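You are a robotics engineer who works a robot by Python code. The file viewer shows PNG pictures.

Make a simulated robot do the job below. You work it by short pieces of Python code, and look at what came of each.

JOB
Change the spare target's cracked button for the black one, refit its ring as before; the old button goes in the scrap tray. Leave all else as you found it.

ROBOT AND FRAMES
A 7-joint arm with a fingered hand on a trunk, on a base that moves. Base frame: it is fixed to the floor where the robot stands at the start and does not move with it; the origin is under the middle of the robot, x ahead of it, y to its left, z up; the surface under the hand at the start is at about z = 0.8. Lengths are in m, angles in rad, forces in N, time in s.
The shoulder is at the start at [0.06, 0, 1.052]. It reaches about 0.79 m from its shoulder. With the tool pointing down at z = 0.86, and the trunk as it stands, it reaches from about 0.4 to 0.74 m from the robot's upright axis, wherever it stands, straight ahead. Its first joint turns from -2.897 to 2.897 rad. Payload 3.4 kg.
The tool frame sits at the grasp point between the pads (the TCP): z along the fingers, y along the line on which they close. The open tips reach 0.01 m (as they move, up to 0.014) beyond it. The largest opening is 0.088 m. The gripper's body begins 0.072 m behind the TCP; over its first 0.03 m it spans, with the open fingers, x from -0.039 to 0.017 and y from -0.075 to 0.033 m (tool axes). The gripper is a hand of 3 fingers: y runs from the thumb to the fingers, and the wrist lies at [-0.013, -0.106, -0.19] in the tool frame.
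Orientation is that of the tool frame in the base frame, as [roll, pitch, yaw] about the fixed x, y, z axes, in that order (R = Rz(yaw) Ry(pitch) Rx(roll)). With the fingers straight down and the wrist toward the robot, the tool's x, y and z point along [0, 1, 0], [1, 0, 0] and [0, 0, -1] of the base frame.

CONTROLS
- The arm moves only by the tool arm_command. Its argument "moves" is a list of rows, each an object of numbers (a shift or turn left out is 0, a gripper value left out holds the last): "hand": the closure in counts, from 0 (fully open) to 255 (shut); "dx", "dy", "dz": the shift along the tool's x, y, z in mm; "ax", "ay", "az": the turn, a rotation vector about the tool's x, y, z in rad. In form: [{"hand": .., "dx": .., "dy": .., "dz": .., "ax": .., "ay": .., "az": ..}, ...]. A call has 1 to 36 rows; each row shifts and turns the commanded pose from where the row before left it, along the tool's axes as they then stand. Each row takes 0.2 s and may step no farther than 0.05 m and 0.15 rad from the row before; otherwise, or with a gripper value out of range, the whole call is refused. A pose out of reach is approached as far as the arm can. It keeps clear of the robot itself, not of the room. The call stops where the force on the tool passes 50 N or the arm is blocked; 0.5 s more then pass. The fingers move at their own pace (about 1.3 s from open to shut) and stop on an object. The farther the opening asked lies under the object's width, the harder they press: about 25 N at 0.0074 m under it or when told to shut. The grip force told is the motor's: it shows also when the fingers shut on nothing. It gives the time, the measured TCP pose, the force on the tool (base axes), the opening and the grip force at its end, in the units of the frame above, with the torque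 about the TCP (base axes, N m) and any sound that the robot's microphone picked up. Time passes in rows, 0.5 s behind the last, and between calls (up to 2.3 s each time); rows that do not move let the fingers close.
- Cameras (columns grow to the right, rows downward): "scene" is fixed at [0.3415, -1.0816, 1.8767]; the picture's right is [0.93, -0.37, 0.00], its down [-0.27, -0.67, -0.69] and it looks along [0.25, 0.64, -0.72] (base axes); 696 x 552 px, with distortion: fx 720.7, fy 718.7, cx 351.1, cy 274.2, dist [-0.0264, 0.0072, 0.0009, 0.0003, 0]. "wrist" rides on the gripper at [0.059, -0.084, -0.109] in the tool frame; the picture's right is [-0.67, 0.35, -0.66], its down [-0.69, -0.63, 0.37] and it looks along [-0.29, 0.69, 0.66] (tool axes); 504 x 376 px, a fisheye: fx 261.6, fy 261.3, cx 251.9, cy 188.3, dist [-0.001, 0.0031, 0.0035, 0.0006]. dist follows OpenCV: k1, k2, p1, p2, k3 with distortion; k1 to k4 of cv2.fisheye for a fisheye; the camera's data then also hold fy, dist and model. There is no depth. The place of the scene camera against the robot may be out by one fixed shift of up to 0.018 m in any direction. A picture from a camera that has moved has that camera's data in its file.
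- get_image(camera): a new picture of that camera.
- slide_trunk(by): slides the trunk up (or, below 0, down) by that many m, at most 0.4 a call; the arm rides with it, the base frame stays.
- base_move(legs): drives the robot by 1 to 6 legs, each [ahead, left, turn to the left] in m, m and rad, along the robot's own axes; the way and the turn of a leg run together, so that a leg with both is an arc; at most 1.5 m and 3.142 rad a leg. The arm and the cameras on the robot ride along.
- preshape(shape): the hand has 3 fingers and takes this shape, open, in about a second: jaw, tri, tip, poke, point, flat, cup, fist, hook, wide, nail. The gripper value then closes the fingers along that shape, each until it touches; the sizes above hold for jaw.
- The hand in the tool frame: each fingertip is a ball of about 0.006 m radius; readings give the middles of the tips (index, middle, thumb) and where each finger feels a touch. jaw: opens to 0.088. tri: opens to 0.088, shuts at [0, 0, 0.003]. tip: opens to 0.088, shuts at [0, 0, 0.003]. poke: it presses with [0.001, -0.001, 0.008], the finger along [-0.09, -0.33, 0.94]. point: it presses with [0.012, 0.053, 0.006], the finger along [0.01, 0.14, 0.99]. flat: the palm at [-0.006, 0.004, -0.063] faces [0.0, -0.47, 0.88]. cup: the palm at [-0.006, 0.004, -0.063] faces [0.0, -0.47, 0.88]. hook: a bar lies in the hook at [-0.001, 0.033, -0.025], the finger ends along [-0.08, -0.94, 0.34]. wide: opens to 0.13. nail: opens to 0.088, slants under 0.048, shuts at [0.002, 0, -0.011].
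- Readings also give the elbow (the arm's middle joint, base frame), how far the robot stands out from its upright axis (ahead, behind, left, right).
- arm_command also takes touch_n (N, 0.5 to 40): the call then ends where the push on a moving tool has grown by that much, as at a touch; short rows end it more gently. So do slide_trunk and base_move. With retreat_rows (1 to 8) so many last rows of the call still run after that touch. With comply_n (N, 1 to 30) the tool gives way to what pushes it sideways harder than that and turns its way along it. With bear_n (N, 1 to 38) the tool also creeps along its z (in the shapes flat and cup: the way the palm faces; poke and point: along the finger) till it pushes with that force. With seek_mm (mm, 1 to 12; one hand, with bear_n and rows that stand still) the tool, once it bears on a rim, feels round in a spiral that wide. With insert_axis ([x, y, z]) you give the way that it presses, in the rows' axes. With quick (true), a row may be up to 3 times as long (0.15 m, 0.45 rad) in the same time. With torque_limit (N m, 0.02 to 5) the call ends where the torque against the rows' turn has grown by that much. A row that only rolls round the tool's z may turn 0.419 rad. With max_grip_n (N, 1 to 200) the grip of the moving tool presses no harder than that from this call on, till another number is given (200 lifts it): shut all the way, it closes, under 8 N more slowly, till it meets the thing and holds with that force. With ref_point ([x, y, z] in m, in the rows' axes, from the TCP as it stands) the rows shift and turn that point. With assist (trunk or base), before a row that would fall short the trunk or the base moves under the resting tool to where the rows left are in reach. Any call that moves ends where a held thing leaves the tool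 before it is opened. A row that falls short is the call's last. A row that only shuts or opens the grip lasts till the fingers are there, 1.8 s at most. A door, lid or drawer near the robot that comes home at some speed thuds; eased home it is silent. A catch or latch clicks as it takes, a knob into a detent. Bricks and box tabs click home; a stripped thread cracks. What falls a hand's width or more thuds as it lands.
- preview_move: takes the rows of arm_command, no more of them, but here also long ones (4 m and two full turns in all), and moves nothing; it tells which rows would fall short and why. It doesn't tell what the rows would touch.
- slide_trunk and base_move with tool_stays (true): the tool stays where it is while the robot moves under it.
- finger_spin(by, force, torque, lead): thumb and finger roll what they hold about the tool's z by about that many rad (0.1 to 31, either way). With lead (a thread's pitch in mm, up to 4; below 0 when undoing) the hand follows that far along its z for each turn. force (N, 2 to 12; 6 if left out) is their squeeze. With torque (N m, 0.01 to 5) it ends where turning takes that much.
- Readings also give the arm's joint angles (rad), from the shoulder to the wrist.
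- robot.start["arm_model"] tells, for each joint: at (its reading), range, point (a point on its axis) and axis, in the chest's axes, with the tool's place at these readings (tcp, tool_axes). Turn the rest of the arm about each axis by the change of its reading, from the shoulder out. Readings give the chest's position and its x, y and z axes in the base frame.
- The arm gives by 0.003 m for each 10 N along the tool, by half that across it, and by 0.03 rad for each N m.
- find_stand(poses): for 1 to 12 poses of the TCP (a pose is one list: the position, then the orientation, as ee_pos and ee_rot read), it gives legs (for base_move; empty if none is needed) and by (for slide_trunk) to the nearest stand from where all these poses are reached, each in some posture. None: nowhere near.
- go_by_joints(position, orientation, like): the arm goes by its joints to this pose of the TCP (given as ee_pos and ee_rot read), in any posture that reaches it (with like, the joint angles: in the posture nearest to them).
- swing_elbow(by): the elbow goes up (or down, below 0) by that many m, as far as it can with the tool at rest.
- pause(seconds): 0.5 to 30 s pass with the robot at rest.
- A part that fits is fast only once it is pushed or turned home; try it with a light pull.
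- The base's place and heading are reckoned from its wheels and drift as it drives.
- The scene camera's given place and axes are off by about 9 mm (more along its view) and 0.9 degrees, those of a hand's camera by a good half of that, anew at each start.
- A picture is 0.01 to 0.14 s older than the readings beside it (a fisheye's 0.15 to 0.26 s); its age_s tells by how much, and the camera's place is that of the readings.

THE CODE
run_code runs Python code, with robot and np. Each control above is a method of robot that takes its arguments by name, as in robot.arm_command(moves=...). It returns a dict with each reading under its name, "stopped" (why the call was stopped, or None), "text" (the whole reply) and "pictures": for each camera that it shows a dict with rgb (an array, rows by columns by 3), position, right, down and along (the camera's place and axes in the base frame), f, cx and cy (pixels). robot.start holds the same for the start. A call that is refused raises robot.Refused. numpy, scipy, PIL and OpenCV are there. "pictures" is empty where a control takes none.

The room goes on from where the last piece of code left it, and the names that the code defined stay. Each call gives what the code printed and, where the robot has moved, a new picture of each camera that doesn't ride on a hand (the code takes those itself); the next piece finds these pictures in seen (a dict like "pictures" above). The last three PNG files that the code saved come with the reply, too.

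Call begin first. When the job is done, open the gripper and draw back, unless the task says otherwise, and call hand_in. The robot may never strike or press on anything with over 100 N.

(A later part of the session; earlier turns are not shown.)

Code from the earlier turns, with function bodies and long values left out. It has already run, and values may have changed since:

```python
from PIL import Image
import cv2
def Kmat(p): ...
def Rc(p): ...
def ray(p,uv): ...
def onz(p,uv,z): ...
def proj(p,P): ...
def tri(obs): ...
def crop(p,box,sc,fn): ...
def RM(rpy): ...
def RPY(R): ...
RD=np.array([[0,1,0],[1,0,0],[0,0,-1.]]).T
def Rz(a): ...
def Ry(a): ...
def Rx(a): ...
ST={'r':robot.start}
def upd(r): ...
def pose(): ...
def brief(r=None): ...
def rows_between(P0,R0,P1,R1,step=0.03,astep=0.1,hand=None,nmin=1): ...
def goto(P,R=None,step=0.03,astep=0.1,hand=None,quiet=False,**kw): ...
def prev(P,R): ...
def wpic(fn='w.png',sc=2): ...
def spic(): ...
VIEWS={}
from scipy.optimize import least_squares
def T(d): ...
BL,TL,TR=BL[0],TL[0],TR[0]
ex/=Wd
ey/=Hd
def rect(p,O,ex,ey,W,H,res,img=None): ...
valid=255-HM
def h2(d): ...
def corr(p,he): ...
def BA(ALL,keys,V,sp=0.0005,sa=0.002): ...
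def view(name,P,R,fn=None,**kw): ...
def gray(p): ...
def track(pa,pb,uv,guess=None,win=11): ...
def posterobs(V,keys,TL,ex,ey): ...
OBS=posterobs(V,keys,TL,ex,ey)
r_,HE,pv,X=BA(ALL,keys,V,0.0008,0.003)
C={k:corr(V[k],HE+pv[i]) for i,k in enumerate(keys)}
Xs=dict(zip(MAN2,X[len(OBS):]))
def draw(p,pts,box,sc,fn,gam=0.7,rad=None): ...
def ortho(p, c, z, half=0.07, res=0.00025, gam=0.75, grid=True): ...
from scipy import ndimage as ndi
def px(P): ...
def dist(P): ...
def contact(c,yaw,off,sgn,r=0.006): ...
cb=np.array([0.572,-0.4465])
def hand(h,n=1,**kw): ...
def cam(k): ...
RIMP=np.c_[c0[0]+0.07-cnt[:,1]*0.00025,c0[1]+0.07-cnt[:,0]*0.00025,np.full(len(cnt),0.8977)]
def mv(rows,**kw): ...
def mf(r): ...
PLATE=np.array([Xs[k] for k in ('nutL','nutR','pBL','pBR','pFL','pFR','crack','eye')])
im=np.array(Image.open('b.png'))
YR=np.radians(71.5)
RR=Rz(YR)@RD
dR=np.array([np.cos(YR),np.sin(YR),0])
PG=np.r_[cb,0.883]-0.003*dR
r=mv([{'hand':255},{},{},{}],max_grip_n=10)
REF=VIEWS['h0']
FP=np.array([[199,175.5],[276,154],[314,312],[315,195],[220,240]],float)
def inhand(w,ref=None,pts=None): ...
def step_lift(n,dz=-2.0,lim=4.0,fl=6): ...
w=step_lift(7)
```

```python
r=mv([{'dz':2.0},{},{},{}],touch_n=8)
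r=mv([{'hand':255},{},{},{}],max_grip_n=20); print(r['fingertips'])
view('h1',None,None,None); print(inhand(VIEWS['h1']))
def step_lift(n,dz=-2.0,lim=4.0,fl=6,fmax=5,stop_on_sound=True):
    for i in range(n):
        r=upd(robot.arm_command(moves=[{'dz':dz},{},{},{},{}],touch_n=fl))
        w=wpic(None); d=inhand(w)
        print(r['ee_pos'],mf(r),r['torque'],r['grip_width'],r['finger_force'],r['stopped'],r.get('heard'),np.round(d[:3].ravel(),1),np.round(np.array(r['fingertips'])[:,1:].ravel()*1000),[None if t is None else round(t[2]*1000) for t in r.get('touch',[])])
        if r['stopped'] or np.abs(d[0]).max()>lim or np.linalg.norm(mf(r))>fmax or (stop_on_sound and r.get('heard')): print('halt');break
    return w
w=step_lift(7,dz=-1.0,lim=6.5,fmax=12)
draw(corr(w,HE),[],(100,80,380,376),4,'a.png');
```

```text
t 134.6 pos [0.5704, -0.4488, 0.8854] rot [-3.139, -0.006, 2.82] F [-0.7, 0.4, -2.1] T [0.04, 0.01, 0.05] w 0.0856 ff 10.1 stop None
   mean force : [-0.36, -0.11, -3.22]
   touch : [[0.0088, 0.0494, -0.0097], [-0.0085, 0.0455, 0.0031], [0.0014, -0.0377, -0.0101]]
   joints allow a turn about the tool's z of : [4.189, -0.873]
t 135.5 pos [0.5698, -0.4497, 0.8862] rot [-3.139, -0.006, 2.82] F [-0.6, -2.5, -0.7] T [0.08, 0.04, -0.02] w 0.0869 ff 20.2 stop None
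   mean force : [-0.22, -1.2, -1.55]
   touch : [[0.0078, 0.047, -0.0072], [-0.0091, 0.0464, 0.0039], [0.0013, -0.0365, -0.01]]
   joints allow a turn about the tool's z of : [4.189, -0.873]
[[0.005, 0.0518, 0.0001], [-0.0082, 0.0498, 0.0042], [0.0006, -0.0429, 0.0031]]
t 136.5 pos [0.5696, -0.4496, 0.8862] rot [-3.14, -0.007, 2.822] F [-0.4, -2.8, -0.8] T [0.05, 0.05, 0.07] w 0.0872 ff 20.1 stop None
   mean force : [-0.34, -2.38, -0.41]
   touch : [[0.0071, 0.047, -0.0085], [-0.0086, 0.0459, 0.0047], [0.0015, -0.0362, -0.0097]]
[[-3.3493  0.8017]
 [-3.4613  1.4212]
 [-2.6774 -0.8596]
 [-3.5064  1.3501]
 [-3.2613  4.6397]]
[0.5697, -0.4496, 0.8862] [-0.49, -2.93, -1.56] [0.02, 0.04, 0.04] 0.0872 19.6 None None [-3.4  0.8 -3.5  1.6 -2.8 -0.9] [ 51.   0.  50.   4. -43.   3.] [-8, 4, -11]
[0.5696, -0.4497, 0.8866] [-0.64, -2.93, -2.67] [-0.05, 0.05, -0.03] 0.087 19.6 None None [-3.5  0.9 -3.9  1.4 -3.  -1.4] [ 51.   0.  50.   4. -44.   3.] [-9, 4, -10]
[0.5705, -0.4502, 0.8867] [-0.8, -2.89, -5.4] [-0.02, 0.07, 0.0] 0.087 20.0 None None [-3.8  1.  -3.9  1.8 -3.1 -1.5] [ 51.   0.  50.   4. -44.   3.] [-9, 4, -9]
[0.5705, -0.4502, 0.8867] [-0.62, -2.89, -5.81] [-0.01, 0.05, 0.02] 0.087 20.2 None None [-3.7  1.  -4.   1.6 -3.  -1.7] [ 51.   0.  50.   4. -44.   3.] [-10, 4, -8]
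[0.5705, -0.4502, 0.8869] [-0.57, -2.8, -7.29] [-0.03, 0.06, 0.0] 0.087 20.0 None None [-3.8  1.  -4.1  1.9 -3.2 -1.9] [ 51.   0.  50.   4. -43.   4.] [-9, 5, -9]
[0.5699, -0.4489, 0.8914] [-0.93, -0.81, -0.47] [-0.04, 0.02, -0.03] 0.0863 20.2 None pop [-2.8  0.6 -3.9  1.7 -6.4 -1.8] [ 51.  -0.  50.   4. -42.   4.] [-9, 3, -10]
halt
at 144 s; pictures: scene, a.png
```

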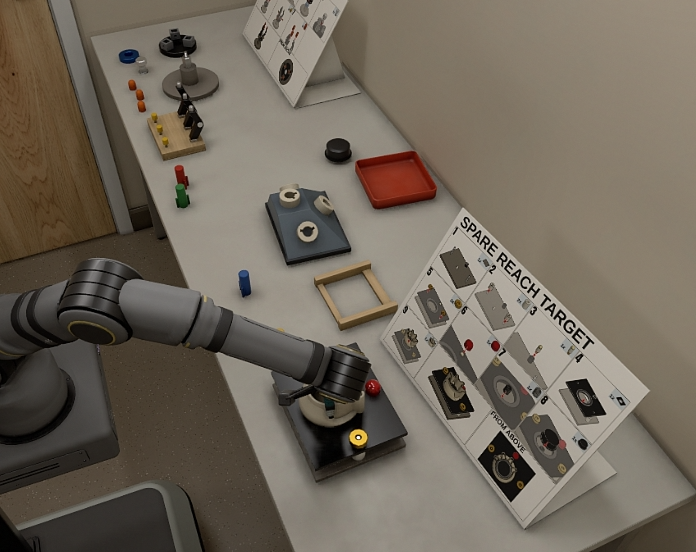

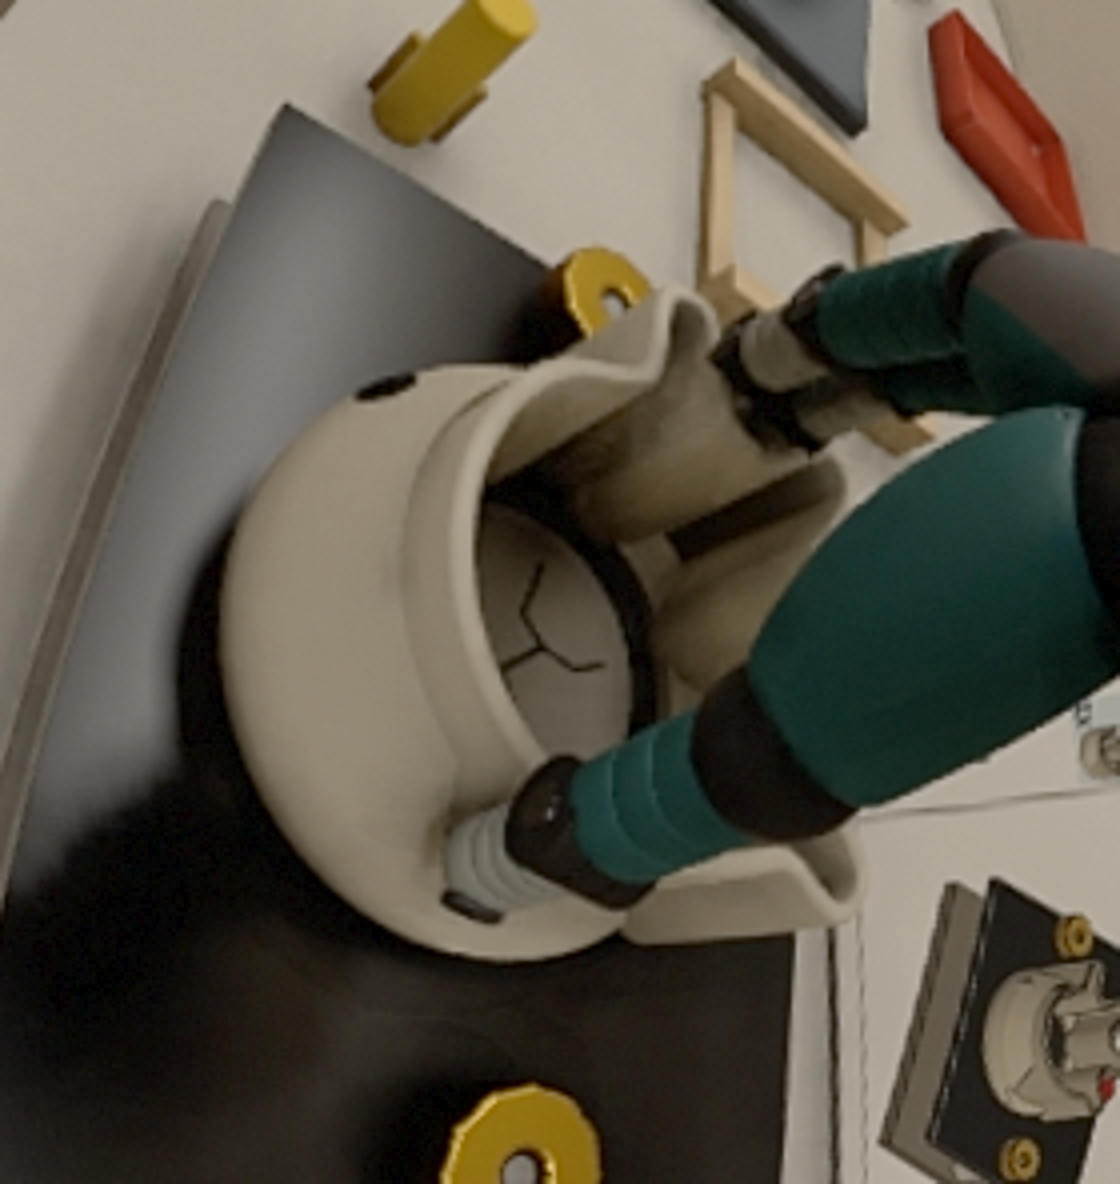

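```python
r=mv([{'hand':255},{},{},{}],max_grip_n=12); print(r['fingertips'])
view('h2',None,None,None); print(inhand(VIEWS['h2']))
REF=VIEWS['h2']; FP=np.array([[196,176],[271,156],[310,308],[307,196]],float)
w=step_lift(10,dz=-2.0,lim=2.0,fmax=3.5,fl=4)
draw(corr(w,HE),[],(100,80,380,376),4,'a.png');
```

```text
t 145.0 pos [0.5699, -0.4488, 0.8914] rot [-3.138, -0.005, 2.822] F [-1.1, -0.8, -0.3] T [0.0, 0.04, -0.03] w 0.0869 ff 12.5 stop None
   mean force : [-0.9, -0.55, -0.77]
   touch : [[0.0068, 0.048, -0.0102], [-0.0091, 0.0458, 0.0041], [0.0005, -0.037, -0.0103]]
   joints allow a turn about the tool's z of : [4.189, -0.873]
[[0.0042, 0.0514, -0.0003], [-0.0089, 0.05, 0.0045], [-0.0011, -0.0432, 0.0032]]
t 146.0 pos [0.5699, -0.4487, 0.8918] rot [-3.138, -0.005, 2.822] F [-0.3, 0.4, -0.4] T [-0.01, 0.02, -0.02] w 0.0863 ff 11.4 stop None
   mean force : [-0.61, -0.47, -0.73]
   touch : [[0.0069, 0.047, -0.0095], [-0.0095, 0.0454, 0.0045], [0.0011, -0.0364, -0.0097]]
[[-3.5102  1.542 ]
 [-4.1631  1.8251]
 [-6.6087 -1.5117]
 [-3.6854  2.2038]
 [-2.109   8.3919]]
[0.5711, -0.4492, 0.8945] [-0.48, -0.04, -0.54] [-0.03, 0.03, -0.01] 0.0863 11.7 None None [-0.   0.3 -0.2  0.1 -0.7 -0.5] [ 51.  -0.  50.   4. -43.   3.] [-10, 4, -10]
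[0.5709, -0.4478, 0.897] [0.0, -0.03, -0.61] [0.0, 0.0, -0.04] 0.0863 11.6 None None [-0.3  1.5 -0.8  0.1  2.1  0.5] [ 51.  -0.  50.   4. -43.   3.] [-9, 4, -11]
[0.5701, -0.4489, 0.8985] [-0.18, 0.06, -0.32] [-0.01, 0.0, -0.03] 0.0863 12.3 None None [-0.3  1.6 -0.9 -0.   2.2  0.5] [ 51.  -0.  50.   4. -43.   3.] [-9, 3, -10]
[0.5715, -0.4483, 0.9006] [-0.14, -0.01, -0.86] [-0.01, 0.01, 0.01] 0.0863 12.1 None None [-0.3  1.5 -0.7  0.2  1.5 -0. ] [ 51.  -0.  50.   4. -43.   3.] [-9, 3, -10]
[0.571, -0.4487, 0.9022] [-0.06, 0.04, -0.46] [-0.03, 0.0, -0.02] 0.0863 12.6 None None [-0.3  1.6 -0.6  0.3  1.3 -0.2] [ 51.  -0.  50.   4. -43.   3.] [-9, 5, -10]
[0.5698, -0.4495, 0.9034] [-0.09, -0.08, -0.62] [0.03, -0.02, 0.02] 0.0863 11.8 None None [-0.3  1.6 -0.5  0.3  1.4 -0.1] [ 51.  -0.  50.   4. -43.   3.] [-9, 4, -10]
[0.5715, -0.4496, 0.9072] [0.35, -0.03, 0.07] [0.02, -0.03, 0.0] 0.0863 11.9 None None [-0.3  1.5 -0.4 -0.2 -8.5 -0.8] [ 51.  -0.  50.   4. -43.   3.] [-10, 4, -10]
[0.5706, -0.4482, 0.9082] [0.11, 0.04, -0.21] [-0.01, 0.01, 0.01] 0.0863 12.0 None None [ -0.3   1.7  -0.5  -0.  -10.3   0.2] [ 51.  -0.  50.   4. -43.   3.] [-9, 4, -10]
[0.5701, -0.4478, 0.9099] [0.07, -0.05, -0.97] [0.0, 0.0, 0.03] 0.0863 11.8 None None [ -0.3   1.8 -16.    5.5 -11.5   6.6] [ 51.  -0.  50.   4. -43.   3.] [-9, 4, -10]
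[0.5703, -0.4485, 0.9122] [0.16, 0.11, -0.37] [-0.04, 0.03, 0.01] 0.0863 11.9 None None [ -0.3   1.7  -0.3  -0.3 -12.8   4.1] [ 51.  -0.  50.   4. -43.   3.] [-9, 4, -10]
at 158 s; pictures: scene, a.png
```

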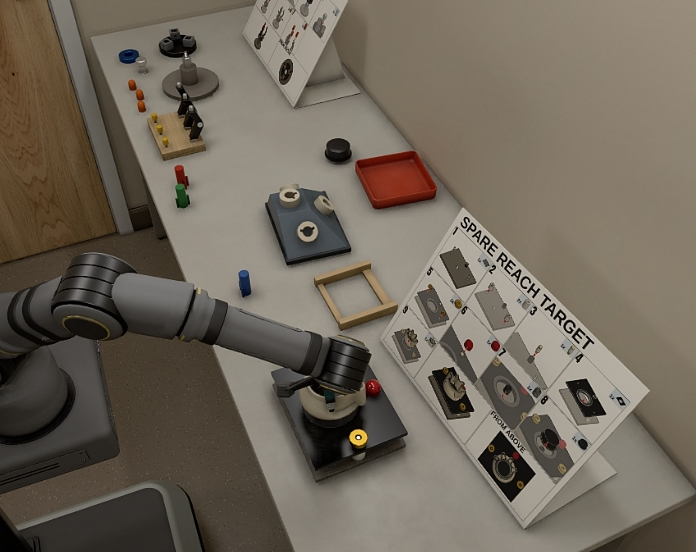

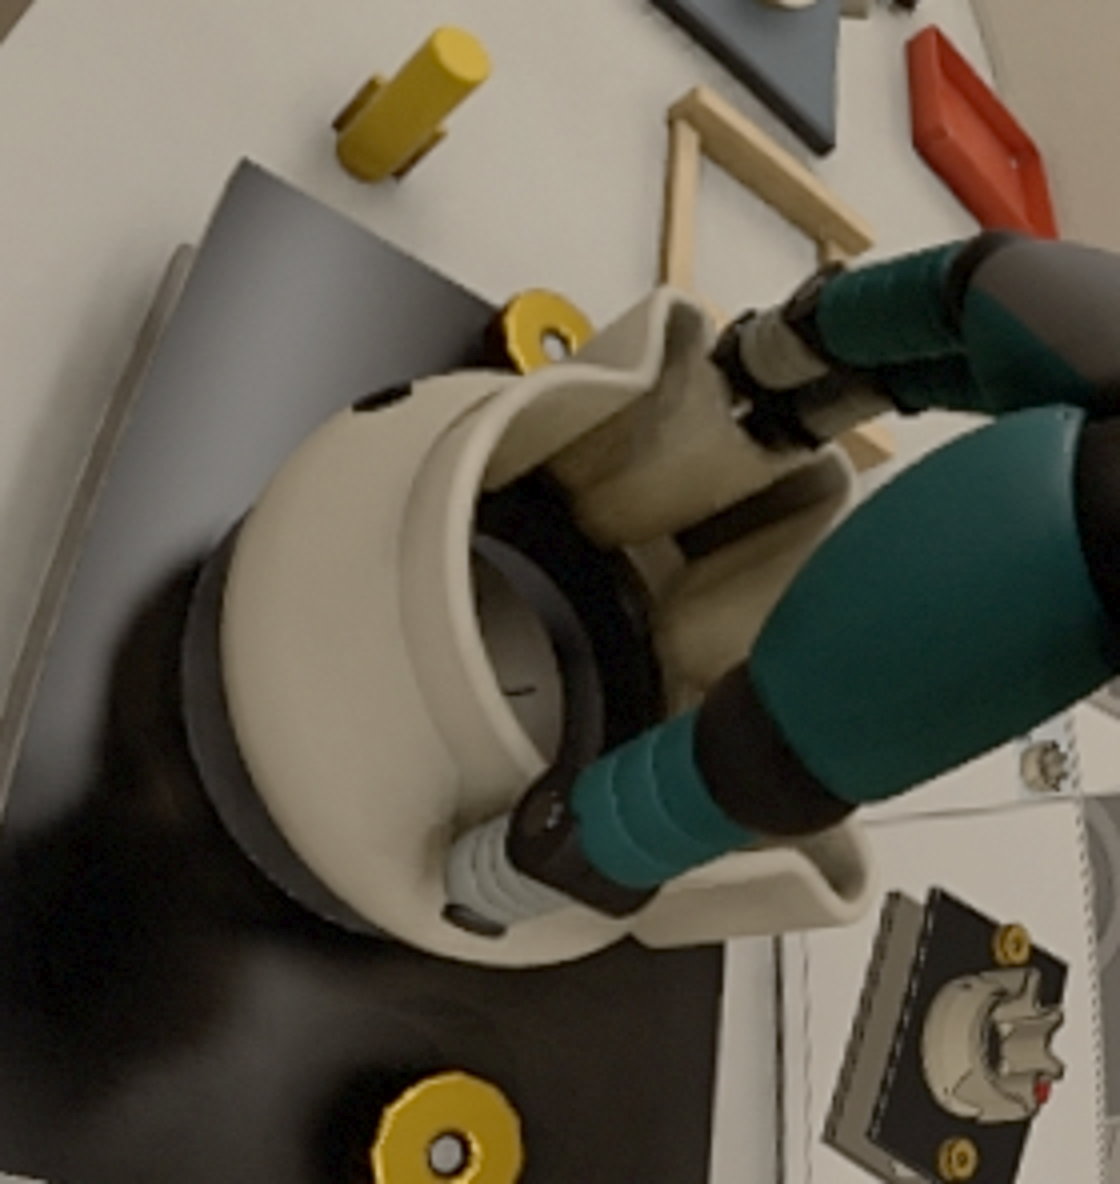

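```python
w=step_lift(5,dz=-5.0,lim=3.0,fmax=3.5,fl=4)
r=mv([{'dz':-5.0}]*8+[{},{}],touch_n=4)
view('h3',None,None,'a.png'); print(inhand(VIEWS['h3']))
s=spic(); crop(s,(250,290,430,490),5,'b.png')
```

```text
[0.571, -0.4478, 0.9161] [-0.06, 0.03, -0.73] [-0.02, 0.05, 0.03] 0.0863 11.6 None None [ -0.3   1.7 -15.3  20.8 -15.7   2.6] [ 51.  -0.  50.   4. -43.   3.] [-9, 4, -10]
[0.5707, -0.4495, 0.9207] [0.08, -0.08, -0.18] [-0.01, 0.01, 0.0] 0.0863 11.8 None None [148.3 -64.3 -19.1   8.7 -18.3   6.6] [ 51.  -0.  50.   4. -43.   3.] [-9, 3, -10]
halt
t 162.6 pos [0.5711, -0.448, 0.9619] rot [-3.14, -0.003, 2.822] F [-0.1, 0.3, 0.6] T [0.02, -0.01, 0.03] w 0.0863 ff 12.1 stop None
   mean force : [-0.35, -0.33, -0.4]
   touch : [[0.0075, 0.0488, -0.009], [-0.0091, 0.0462, 0.0041], [0.0009, -0.0369, -0.0099]]
   joints allow a turn about the tool's z of : [1.396, -0.698]
t 163.6 pos [0.5712, -0.448, 0.9619] rot [-3.14, -0.003, 2.822] F [-0.1, -0.5, -0.9] T [-0.03, 0.01, 0.01] w 0.0863 ff 11.8 stop None
   mean force : [0.06, -0.06, -0.46]
   touch : [[0.007, 0.0485, -0.0089], [-0.0088, 0.0458, 0.0046], [0.0012, -0.0374, -0.01]]
[[ 279.0535 -192.9357]
 [ -39.9261   26.1181]
 [   2.4446   -0.1358]
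 [   1.0009   -0.6679]]
at 164 s; pictures: scene, a.png, b.png
```

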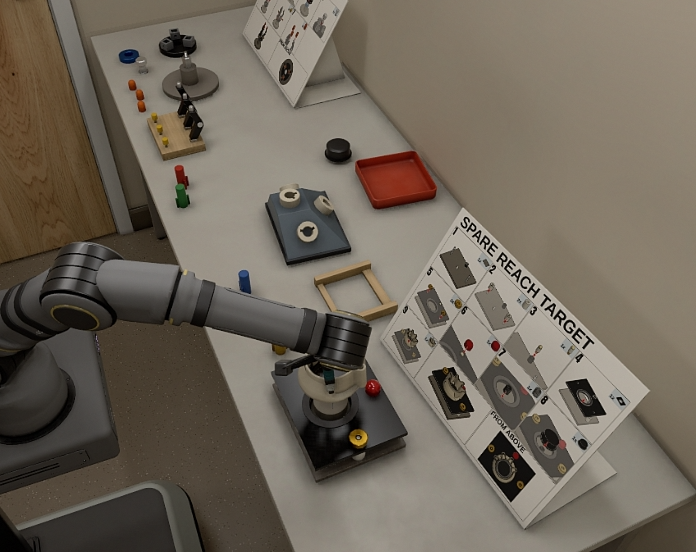

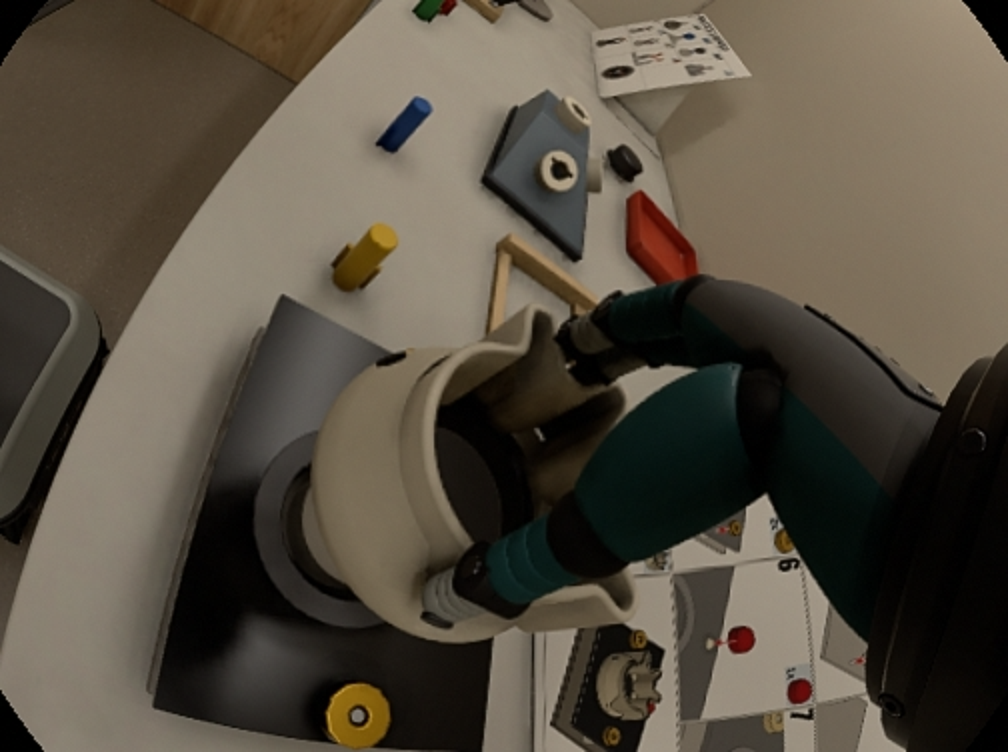

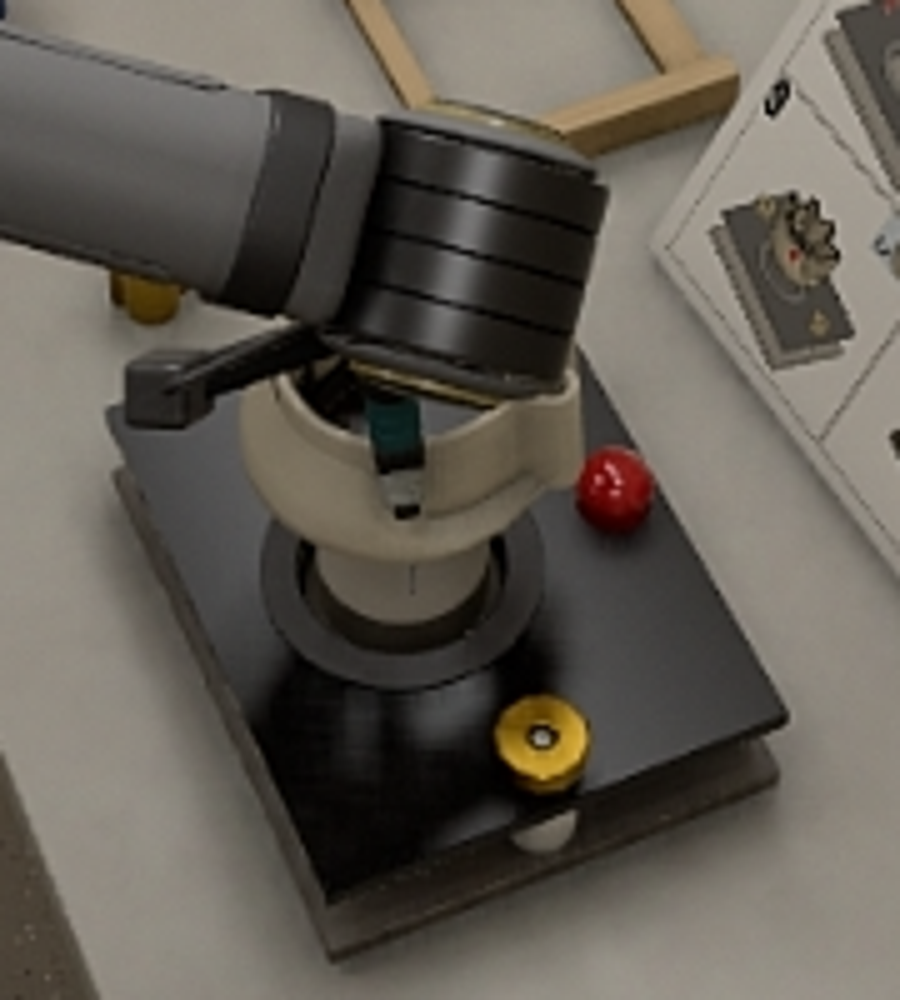

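```python
PK=np.array([0.52,0.045])
prev([PK[0],PK[1],0.85],RR)
goto([0.56,-0.44,0.98],RR,step=0.008)
goto([PK[0],PK[1],0.98],RR,step=0.015)
view('p0',[PK[0],PK[1],0.90],RR,'a.png',step=0.008)
```

```text
every row is in reach
fingertips at the last pose, as now bent (base frame): [[0.535, 0.095, 0.851], [0.547, 0.089, 0.847], [0.509, 0.004, 0.848]]
t 164.7 pos [0.5597, -0.4406, 0.9811] rot [3.135, -0.004, 2.821] F [0.0, -0.3, -0.8] T [0.03, 0.04, 0.02] w 0.0863 ff 12.1 stop None
   touch : [[0.0066, 0.0488, -0.0095], [-0.0087, 0.0457, 0.0039], [0.0008, -0.0366, -0.0101]]
   joints allow a turn about the tool's z of : [1.396, -0.873]
t 172.2 pos [0.5219, 0.0468, 0.9768] rot [3.138, 0.006, 2.819] F [0.0, 0.8, -0.4] T [0.02, 0.02, -0.02] w 0.0863 ff 11.8 stop None
   touch : [[0.0069, 0.0474, -0.0076], [-0.0087, 0.0453, 0.0045], [0.0003, -0.0368, -0.0094]]
   joints allow a turn about the tool's z of : [2.443, -1.047]
t 175.7 pos [0.5207, 0.0429, 0.8998] rot [-3.136, 0.006, 2.819] F [0.9, 0.0, -0.6] T [-0.03, 0.0, -0.02] w 0.0863 ff 12.0 stop None
   mean force : [-0.05, 0.1, -0.59]
   touch : [[0.0071, 0.0479, -0.0078], [-0.0088, 0.0456, 0.0042], [0.001, -0.0373, -0.0099]]
at 176 s; pictures: scene, a.png
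```

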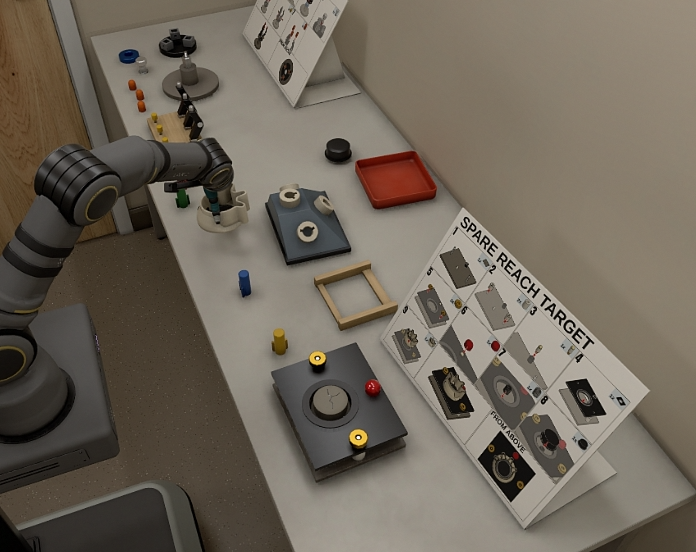

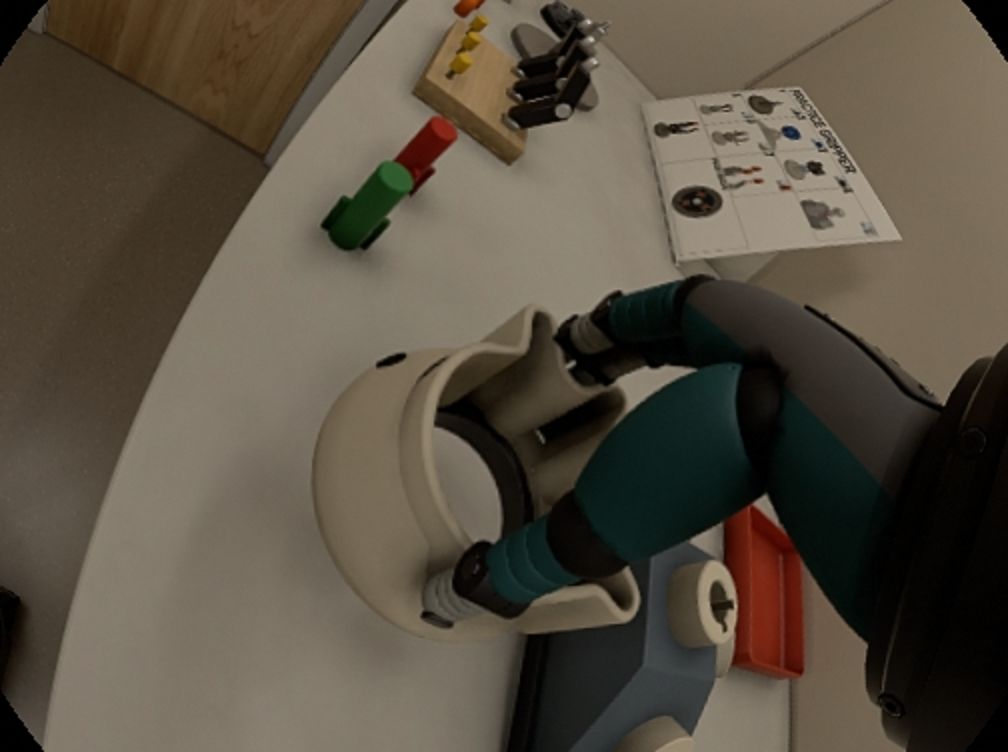

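```python
r=mv([{'dz':5.0}]*5+[{},{},{}],touch_n=2.5)
if not r['stopped']:
    r=mv([{'dz':1.5}]*22,touch_n=2.0)
view('p1',None,None,'a.png')
```

```text
t 177.5 pos [0.5209, 0.0424, 0.8736] rot [-3.136, 0.006, 2.819] F [-0.4, -0.1, -1.1] T [-0.05, -0.01, -0.01] w 0.0863 ff 12.2 stop None
   mean force : [0.22, -0.01, -0.57]
   touch : [[0.0072, 0.0477, -0.0072], [-0.0091, 0.0461, 0.0044], [0.0007, -0.037, -0.0107]]
   joints allow a turn about the tool's z of : [2.443, -1.222]
t 182.3 pos [0.5198, 0.043, 0.8466] rot [-3.136, 0.005, 2.819] F [0.9, -0.8, 0.5] T [0.02, 0.03, 0.0] w 0.086 ff 11.9 stop stopped in row 22: the force on the tool changed by as much as was asked; the commanded pose now lies on the row's line, as far along as the tool got
   touch : [[0.0055, 0.0488, -0.0094], [-0.0097, 0.0469, 0.0042], [0.0014, -0.036, -0.0096]]
   joints allow a turn about the tool's z of : [2.443, -1.222]
   stopped in row 22 : the force on the tool changed by as much as was asked; the commanded pose now lies on the row's line, as far along as the tool got
t 183.3 pos [0.5199, 0.043, 0.8466] rot [-3.133, 0.003, 2.819] F [-0.5, 0.1, 0.7] T [0.06, 0.01, -0.01] w 0.086 ff 11.9 stop None
   mean force : [0.2, 0.49, 0.44]
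   touch : [[0.0064, 0.0477, -0.0096], [-0.0104, 0.0461, 0.0037], [0.0011, -0.036, -0.0095]]
at 183 s; pictures: scene, a.png
```

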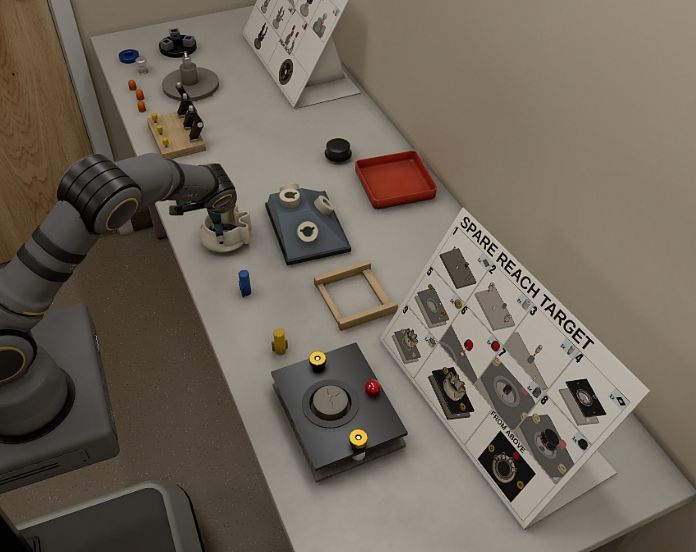

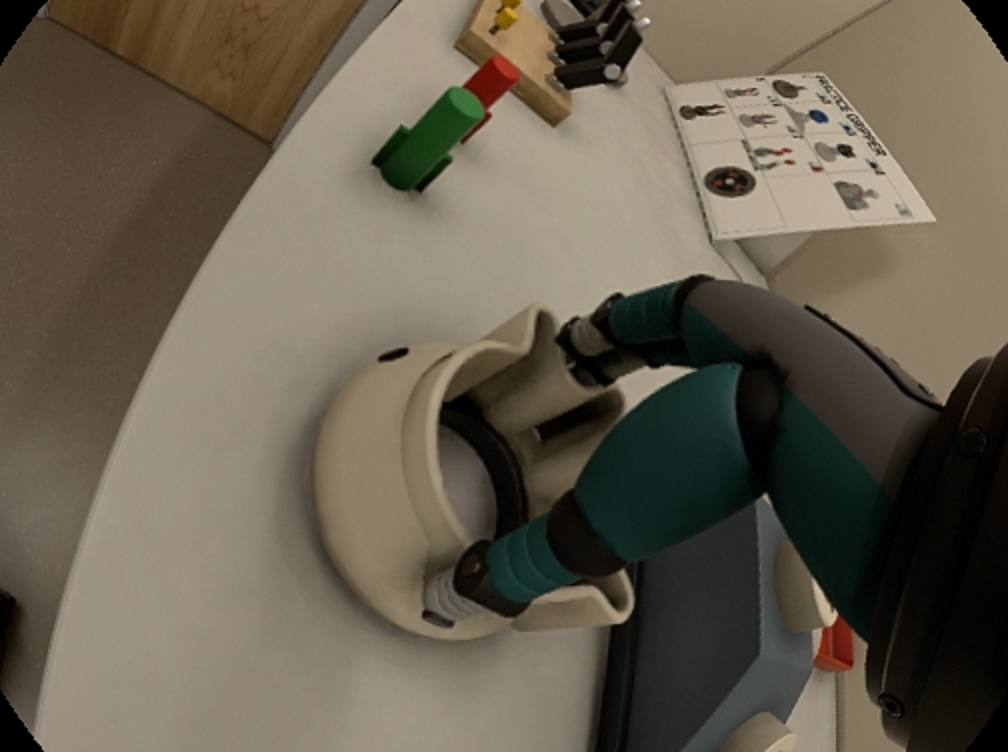

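```python
PARKPOSE=pose()
r=mv([{'hand':70},{},{}],max_grip_n=12)
r=mv([{'hand':35},{},{}])
view('p2',None,None,None)
r=mv([{'dz':-5.0}]*10,touch_n=3)
view('p3',None,None,'a.png')
r=goto([0.52,0.03,0.98],RR,step=0.02)
upd(robot.preshape(shape='jaw'))
view('b0',[0.60,-0.52,0.99],RD,'b.png')
```

```text
t 185.1 pos [0.5199, 0.043, 0.8466] rot [-3.133, 0.005, 2.819] F [0.8, 0.8, 0.1] T [0.0, 0.0, -0.02] w 0.0965 ff 0.1 stop None
   mean force : [-0.09, 0.11, 0.17]
   joints allow a turn about the tool's z of : [2.443, -1.222]
t 186.3 pos [0.5199, 0.0429, 0.8465] rot [-3.133, 0.005, 2.819] F [0.6, 0.0, 0.1] T [-0.02, 0.0, 0.02] w 0.1104 ff 0.1 stop None
   mean force : [-0.06, -0.05, 0.3]
   joints allow a turn about the tool's z of : [2.443, -1.222]
t 187.3 pos [0.5199, 0.0429, 0.8465] rot [-3.133, 0.005, 2.819] F [-0.2, -0.1, -0.4] T [-0.02, -0.01, -0.04] w 0.1104 ff 0.0 stop None
   mean force : [-0.18, 0.07, 0.09]
t 189.8 pos [0.5203, 0.0419, 0.8962] rot [-3.133, 0.005, 2.819] F [0.0, -0.2, 0.0] T [0.0, 0.01, -0.01] w 0.1104 ff 0.0 stop None
   joints allow a turn about the tool's z of : [2.443, -1.222]
t 190.8 pos [0.5205, 0.0419, 0.8963] rot [-3.133, 0.005, 2.819] F [-0.1, 0.5, -0.2] T [0.0, -0.02, 0.03] w 0.1104 ff 0.0 stop None
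   mean force : [0.07, 0.13, -0.23]
t 192.3 pos [0.5224, 0.0301, 0.9791] rot [3.139, -0.001, 2.817] F [-0.5, 0.5, -0.2] T [-0.02, -0.01, 0.02] w 0.1104 ff 0.0 stop None
   joints allow a turn about the tool's z of : [2.443, -1.222]
t 199.5 pos [0.599, -0.5207, 0.9886] rot [3.141, -0.002, 1.565] F [-0.2, -0.1, -0.6] T [0.0, 0.01, 0.0] w 0.081 ff 0.1 stop None
   mean force : [-0.13, -0.02, 0.42]
at 200 s; pictures: scene, a.png, b.png
```

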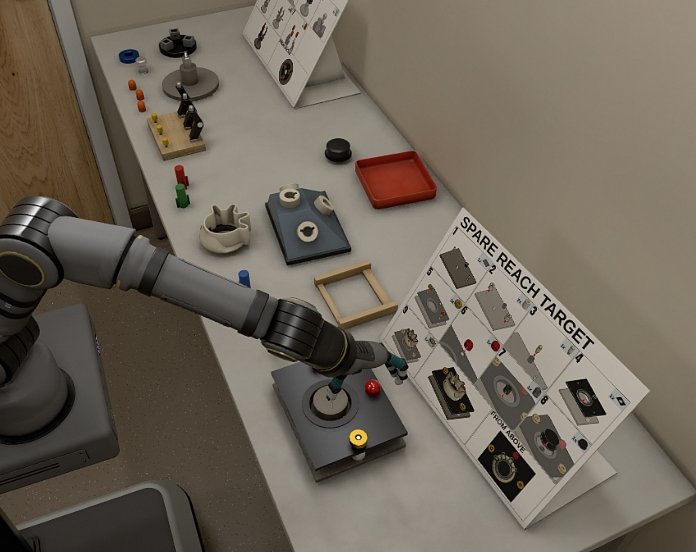

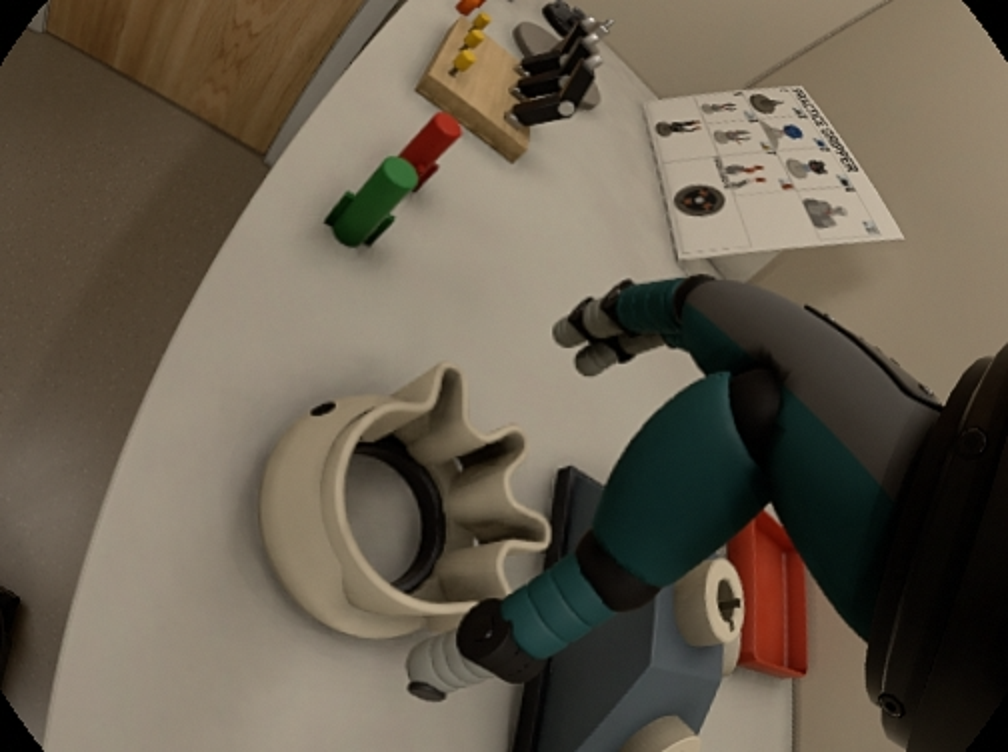

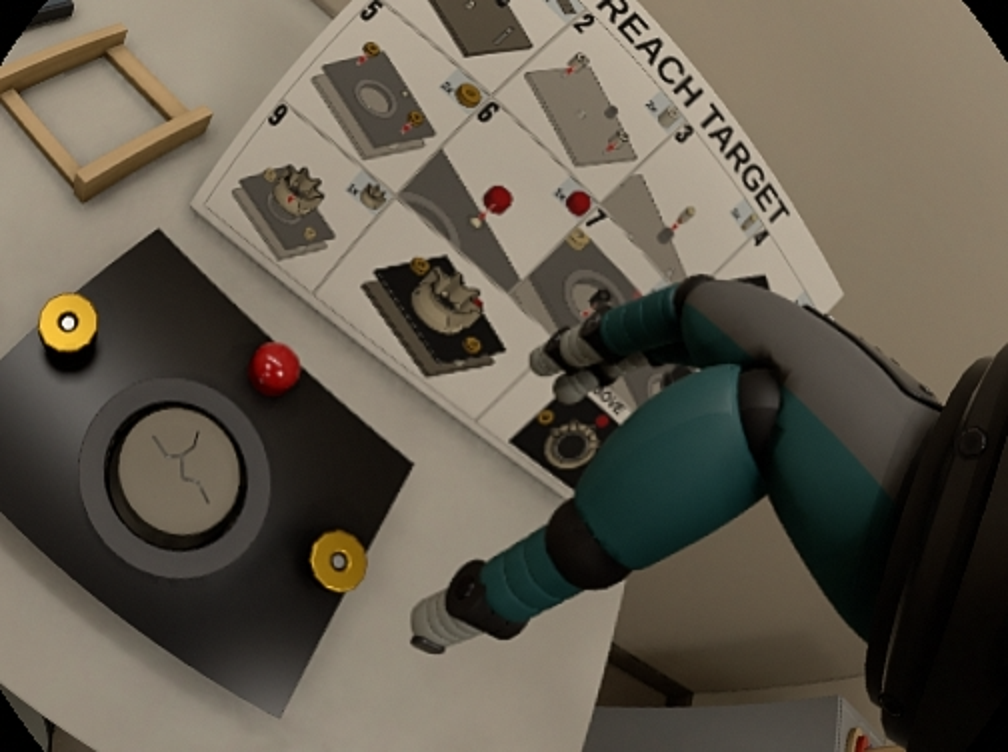

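```python
XP=X[:len(OBS)]; cP=np.median(XP,0)
for _ in range(3):
    u_,s_,vt=np.linalg.svd(XP-XP.mean(0)); nP=vt[2]; d_=(XP-XP.mean(0))@nP; XP=XP[np.abs(d_)<max(2.5*d_.std(),0.0005)]
cP=XP.mean(0); print(len(XP),d_.std(),nP)
exP=ex-nP*(ex@nP); exP/=np.linalg.norm(exP); eyP=np.cross(nP,exP); eyP*=np.sign(eyP@ey)
OP=TL-nP*((TL-cP)@nP)-0.01*exP; WP,HP=0.42,0.31
def pg(p): return cv2.cvtColor(rect(p,OP,exP,eyP,WP,HP,0.001),cv2.COLOR_RGB2GRAY).astype(np.float32)
def pm(p): return rect(p,OP,exP,eyP,WP,HP,0.001,valid)>250
st=np.array([np.where(pm(C[k]),pg(C[k]),np.nan) for k in C]); 
import warnings; warnings.simplefilter('ignore')
TEX=np.nanmedian(st,0); TM=~np.isnan(TEX); TEX=np.nan_to_num(TEX).astype(np.float32)
mk=cv2.erode(TM.astype(np.uint8),np.ones((27,27),np.uint8),borderValue=0); mk[:25]=0; mk[275:]=0; mk[:,:25]=0; mk[:,390:]=0
TP=cv2.goodFeaturesToTrack(cv2.GaussianBlur(TEX,(0,0),1.5),90,0.03,12,mask=mk,blockSize=9).reshape(-1,2).astype(int)
def nutfind(p,P,rad=8):
    # centre of the stud: grey disc within gold
    uv=proj(p,P)[0]
    half=0.022;res=0.0004
    im=rect(p,P+[half,half,0],np.array([0,-1.,0]),np.array([-1.,0,0]),2*half,2*half,res).astype(np.float32)
    gold=((im[...,0]-im[...,2])/(im[...,0]+10)>0.45)&(im[...,0]>70)
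    lab,n=ndi.label(gold)
    if n==0: return None
    g=lab==np.argmax(np.bincount(lab.ravel())[1:])+1; f=ndi.binary_fill_holes(g); hole=f&~g
    lab,n=ndi.label(hole)
    if n==0: return None
    hole=lab==np.argmax(np.bincount(lab.ravel())[1:])+1
    if hole.sum()<80 or f.sum()<2500: return None
    st_=hole&(im[...,2]>0.5*np.percentile(im[...,2][hole],90))
    if st_.sum()<20: return None
    v,u=ndi.center_of_mass(st_)
    return proj(p,P+[half-v*res,half-u*res,0])[0]
def matches(p,sr=12):
    G=pg(p);M=pm(p);h=13;P3=[];U=[];Wt=[]
    for (u,v) in TP:
        tpl=TEX[v-h:v+h+1,u-h:u+h+1];u0,v0=max(0,u-h-sr),max(0,v-h-sr)
        win=G[v0:v+h+sr+1,u0:u+h+sr+1]
        c=cv2.matchTemplate(win,tpl,cv2.TM_CCOEFF_NORMED); j,i=np.unravel_index(c.argmax(),c.shape)
        if c[j,i]<0.88 or i in(0,c.shape[1]-1) or j in (0,c.shape[0]-1): continue
        if not M[v0+j:v0+j+2*h+1,u0+i:u0+i+2*h+1].all(): continue
        di=0.5*(c[j,i-1]-c[j,i+1])/(c[j,i-1]-2*c[j,i]+c[j,i+1]); dj=0.5*(c[j-1,i]-c[j+1,i])/(c[j-1,i]-2*c[j,i]+c[j+1,i])
        P3.append(OP+u*0.001*exP+v*0.001*eyP);U.append(proj(p,OP+(u0+i+di+h)*0.001*exP+(v0+j+dj+h)*0.001*eyP)[0]);Wt.append(0.5)
    nn=0
    for k in('nutL','nutR'):
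        q=nutfind(p,Xs[k])
        if q is not None: P3.append(Xs[k]);U.append(q);Wt.append(0.15);nn+=1
    return np.array(P3),np.array(U),np.array(Wt),nn
def reloc(p,sp=0.001,sa=0.004,verbose=True):
    p0=p
    for it in range(2):
        P3,U,Wt,nn=matches(p)
        def f(x): return np.r_[((proj(corr(p0,x),P3)-U)/Wt[:,None]).ravel(),x[:3]/sp,x[3:]/sa]
        r=least_squares(f,np.zeros(6),loss='soft_l1',x_scale=0.001); p=corr(p0,r.x)
    if verbose: print('reloc n',len(P3),'nuts',nn,'med',round(np.median(abs(proj(p,P3)-U)),2),'dpos',p['position']-p0['position'],'drot',Rc(p0)@r.x[3:])
    return p
view('b1',[0.56,-0.47,0.95],Rz(0.5)@RD,None)
view('b2',[0.55,-0.48,0.94],Rz(-0.4)@RD,None)
view('b3',[0.572,-0.4465,0.93],RD,None)
RL={k:reloc(cam(k)) for k in('b0','b1','b2','b3')}
Image.fromarray(np.vstack([np.hstack([ortho(RL[k],cb,z,half=0.05,res=0.00027) for k in RL]) for z in(0.866,0.851)])).save('a.png')
crop(VIEWS['b3'],(80,110,300,330),5,'b.png')
```

```text
59 0.00034294862481562376 [ 0.8573  0.1216 -0.5002]
t 205.6 pos [0.5583, -0.4704, 0.9508] rot [-3.139, 0.002, 2.075] F [-0.2, -0.1, -0.1] T [0.03, 0.02, -0.02] w 0.081 ff 0.1 stop None
   mean force : [0.21, 0.06, -0.09]
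t 211.3 pos [0.5498, -0.4793, 0.938] rot [3.14, -0.005, 1.168] F [-0.9, 0.4, -0.3] T [-0.01, 0.0, -0.01] w 0.081 ff 0.1 stop None
   mean force : [0.0, -0.07, -0.08]
t 215.0 pos [0.5722, -0.4451, 0.9305] rot [3.141, 0.004, 1.57] F [-0.6, -1.6, 0.8] T [0.02, -0.04, -0.01] w 0.081 ff 0.1 stop None
   mean force : [0.18, 0.01, 0.29]
reloc n 55 nuts 2 med 0.04 dpos [-0.0002  0.0012  0.001 ] drot [0.0004 0.0009 0.0015]
reloc n 26 nuts 1 med 0.03 dpos [-0.0006  0.0001  0.0001] drot [0.0004 0.     0.0007]
reloc n 70 nuts 2 med 0.03 dpos [-0.0016  0.0008  0.0004] drot [-0.0005  0.0018  0.0013]
reloc n 43 nuts 1 med 0.03 dpos [ 0.0006 -0.0005  0.0002] drot [ 0.0013 -0.0003  0.0019]
at 216 s; pictures: scene, a.png, b.png
```

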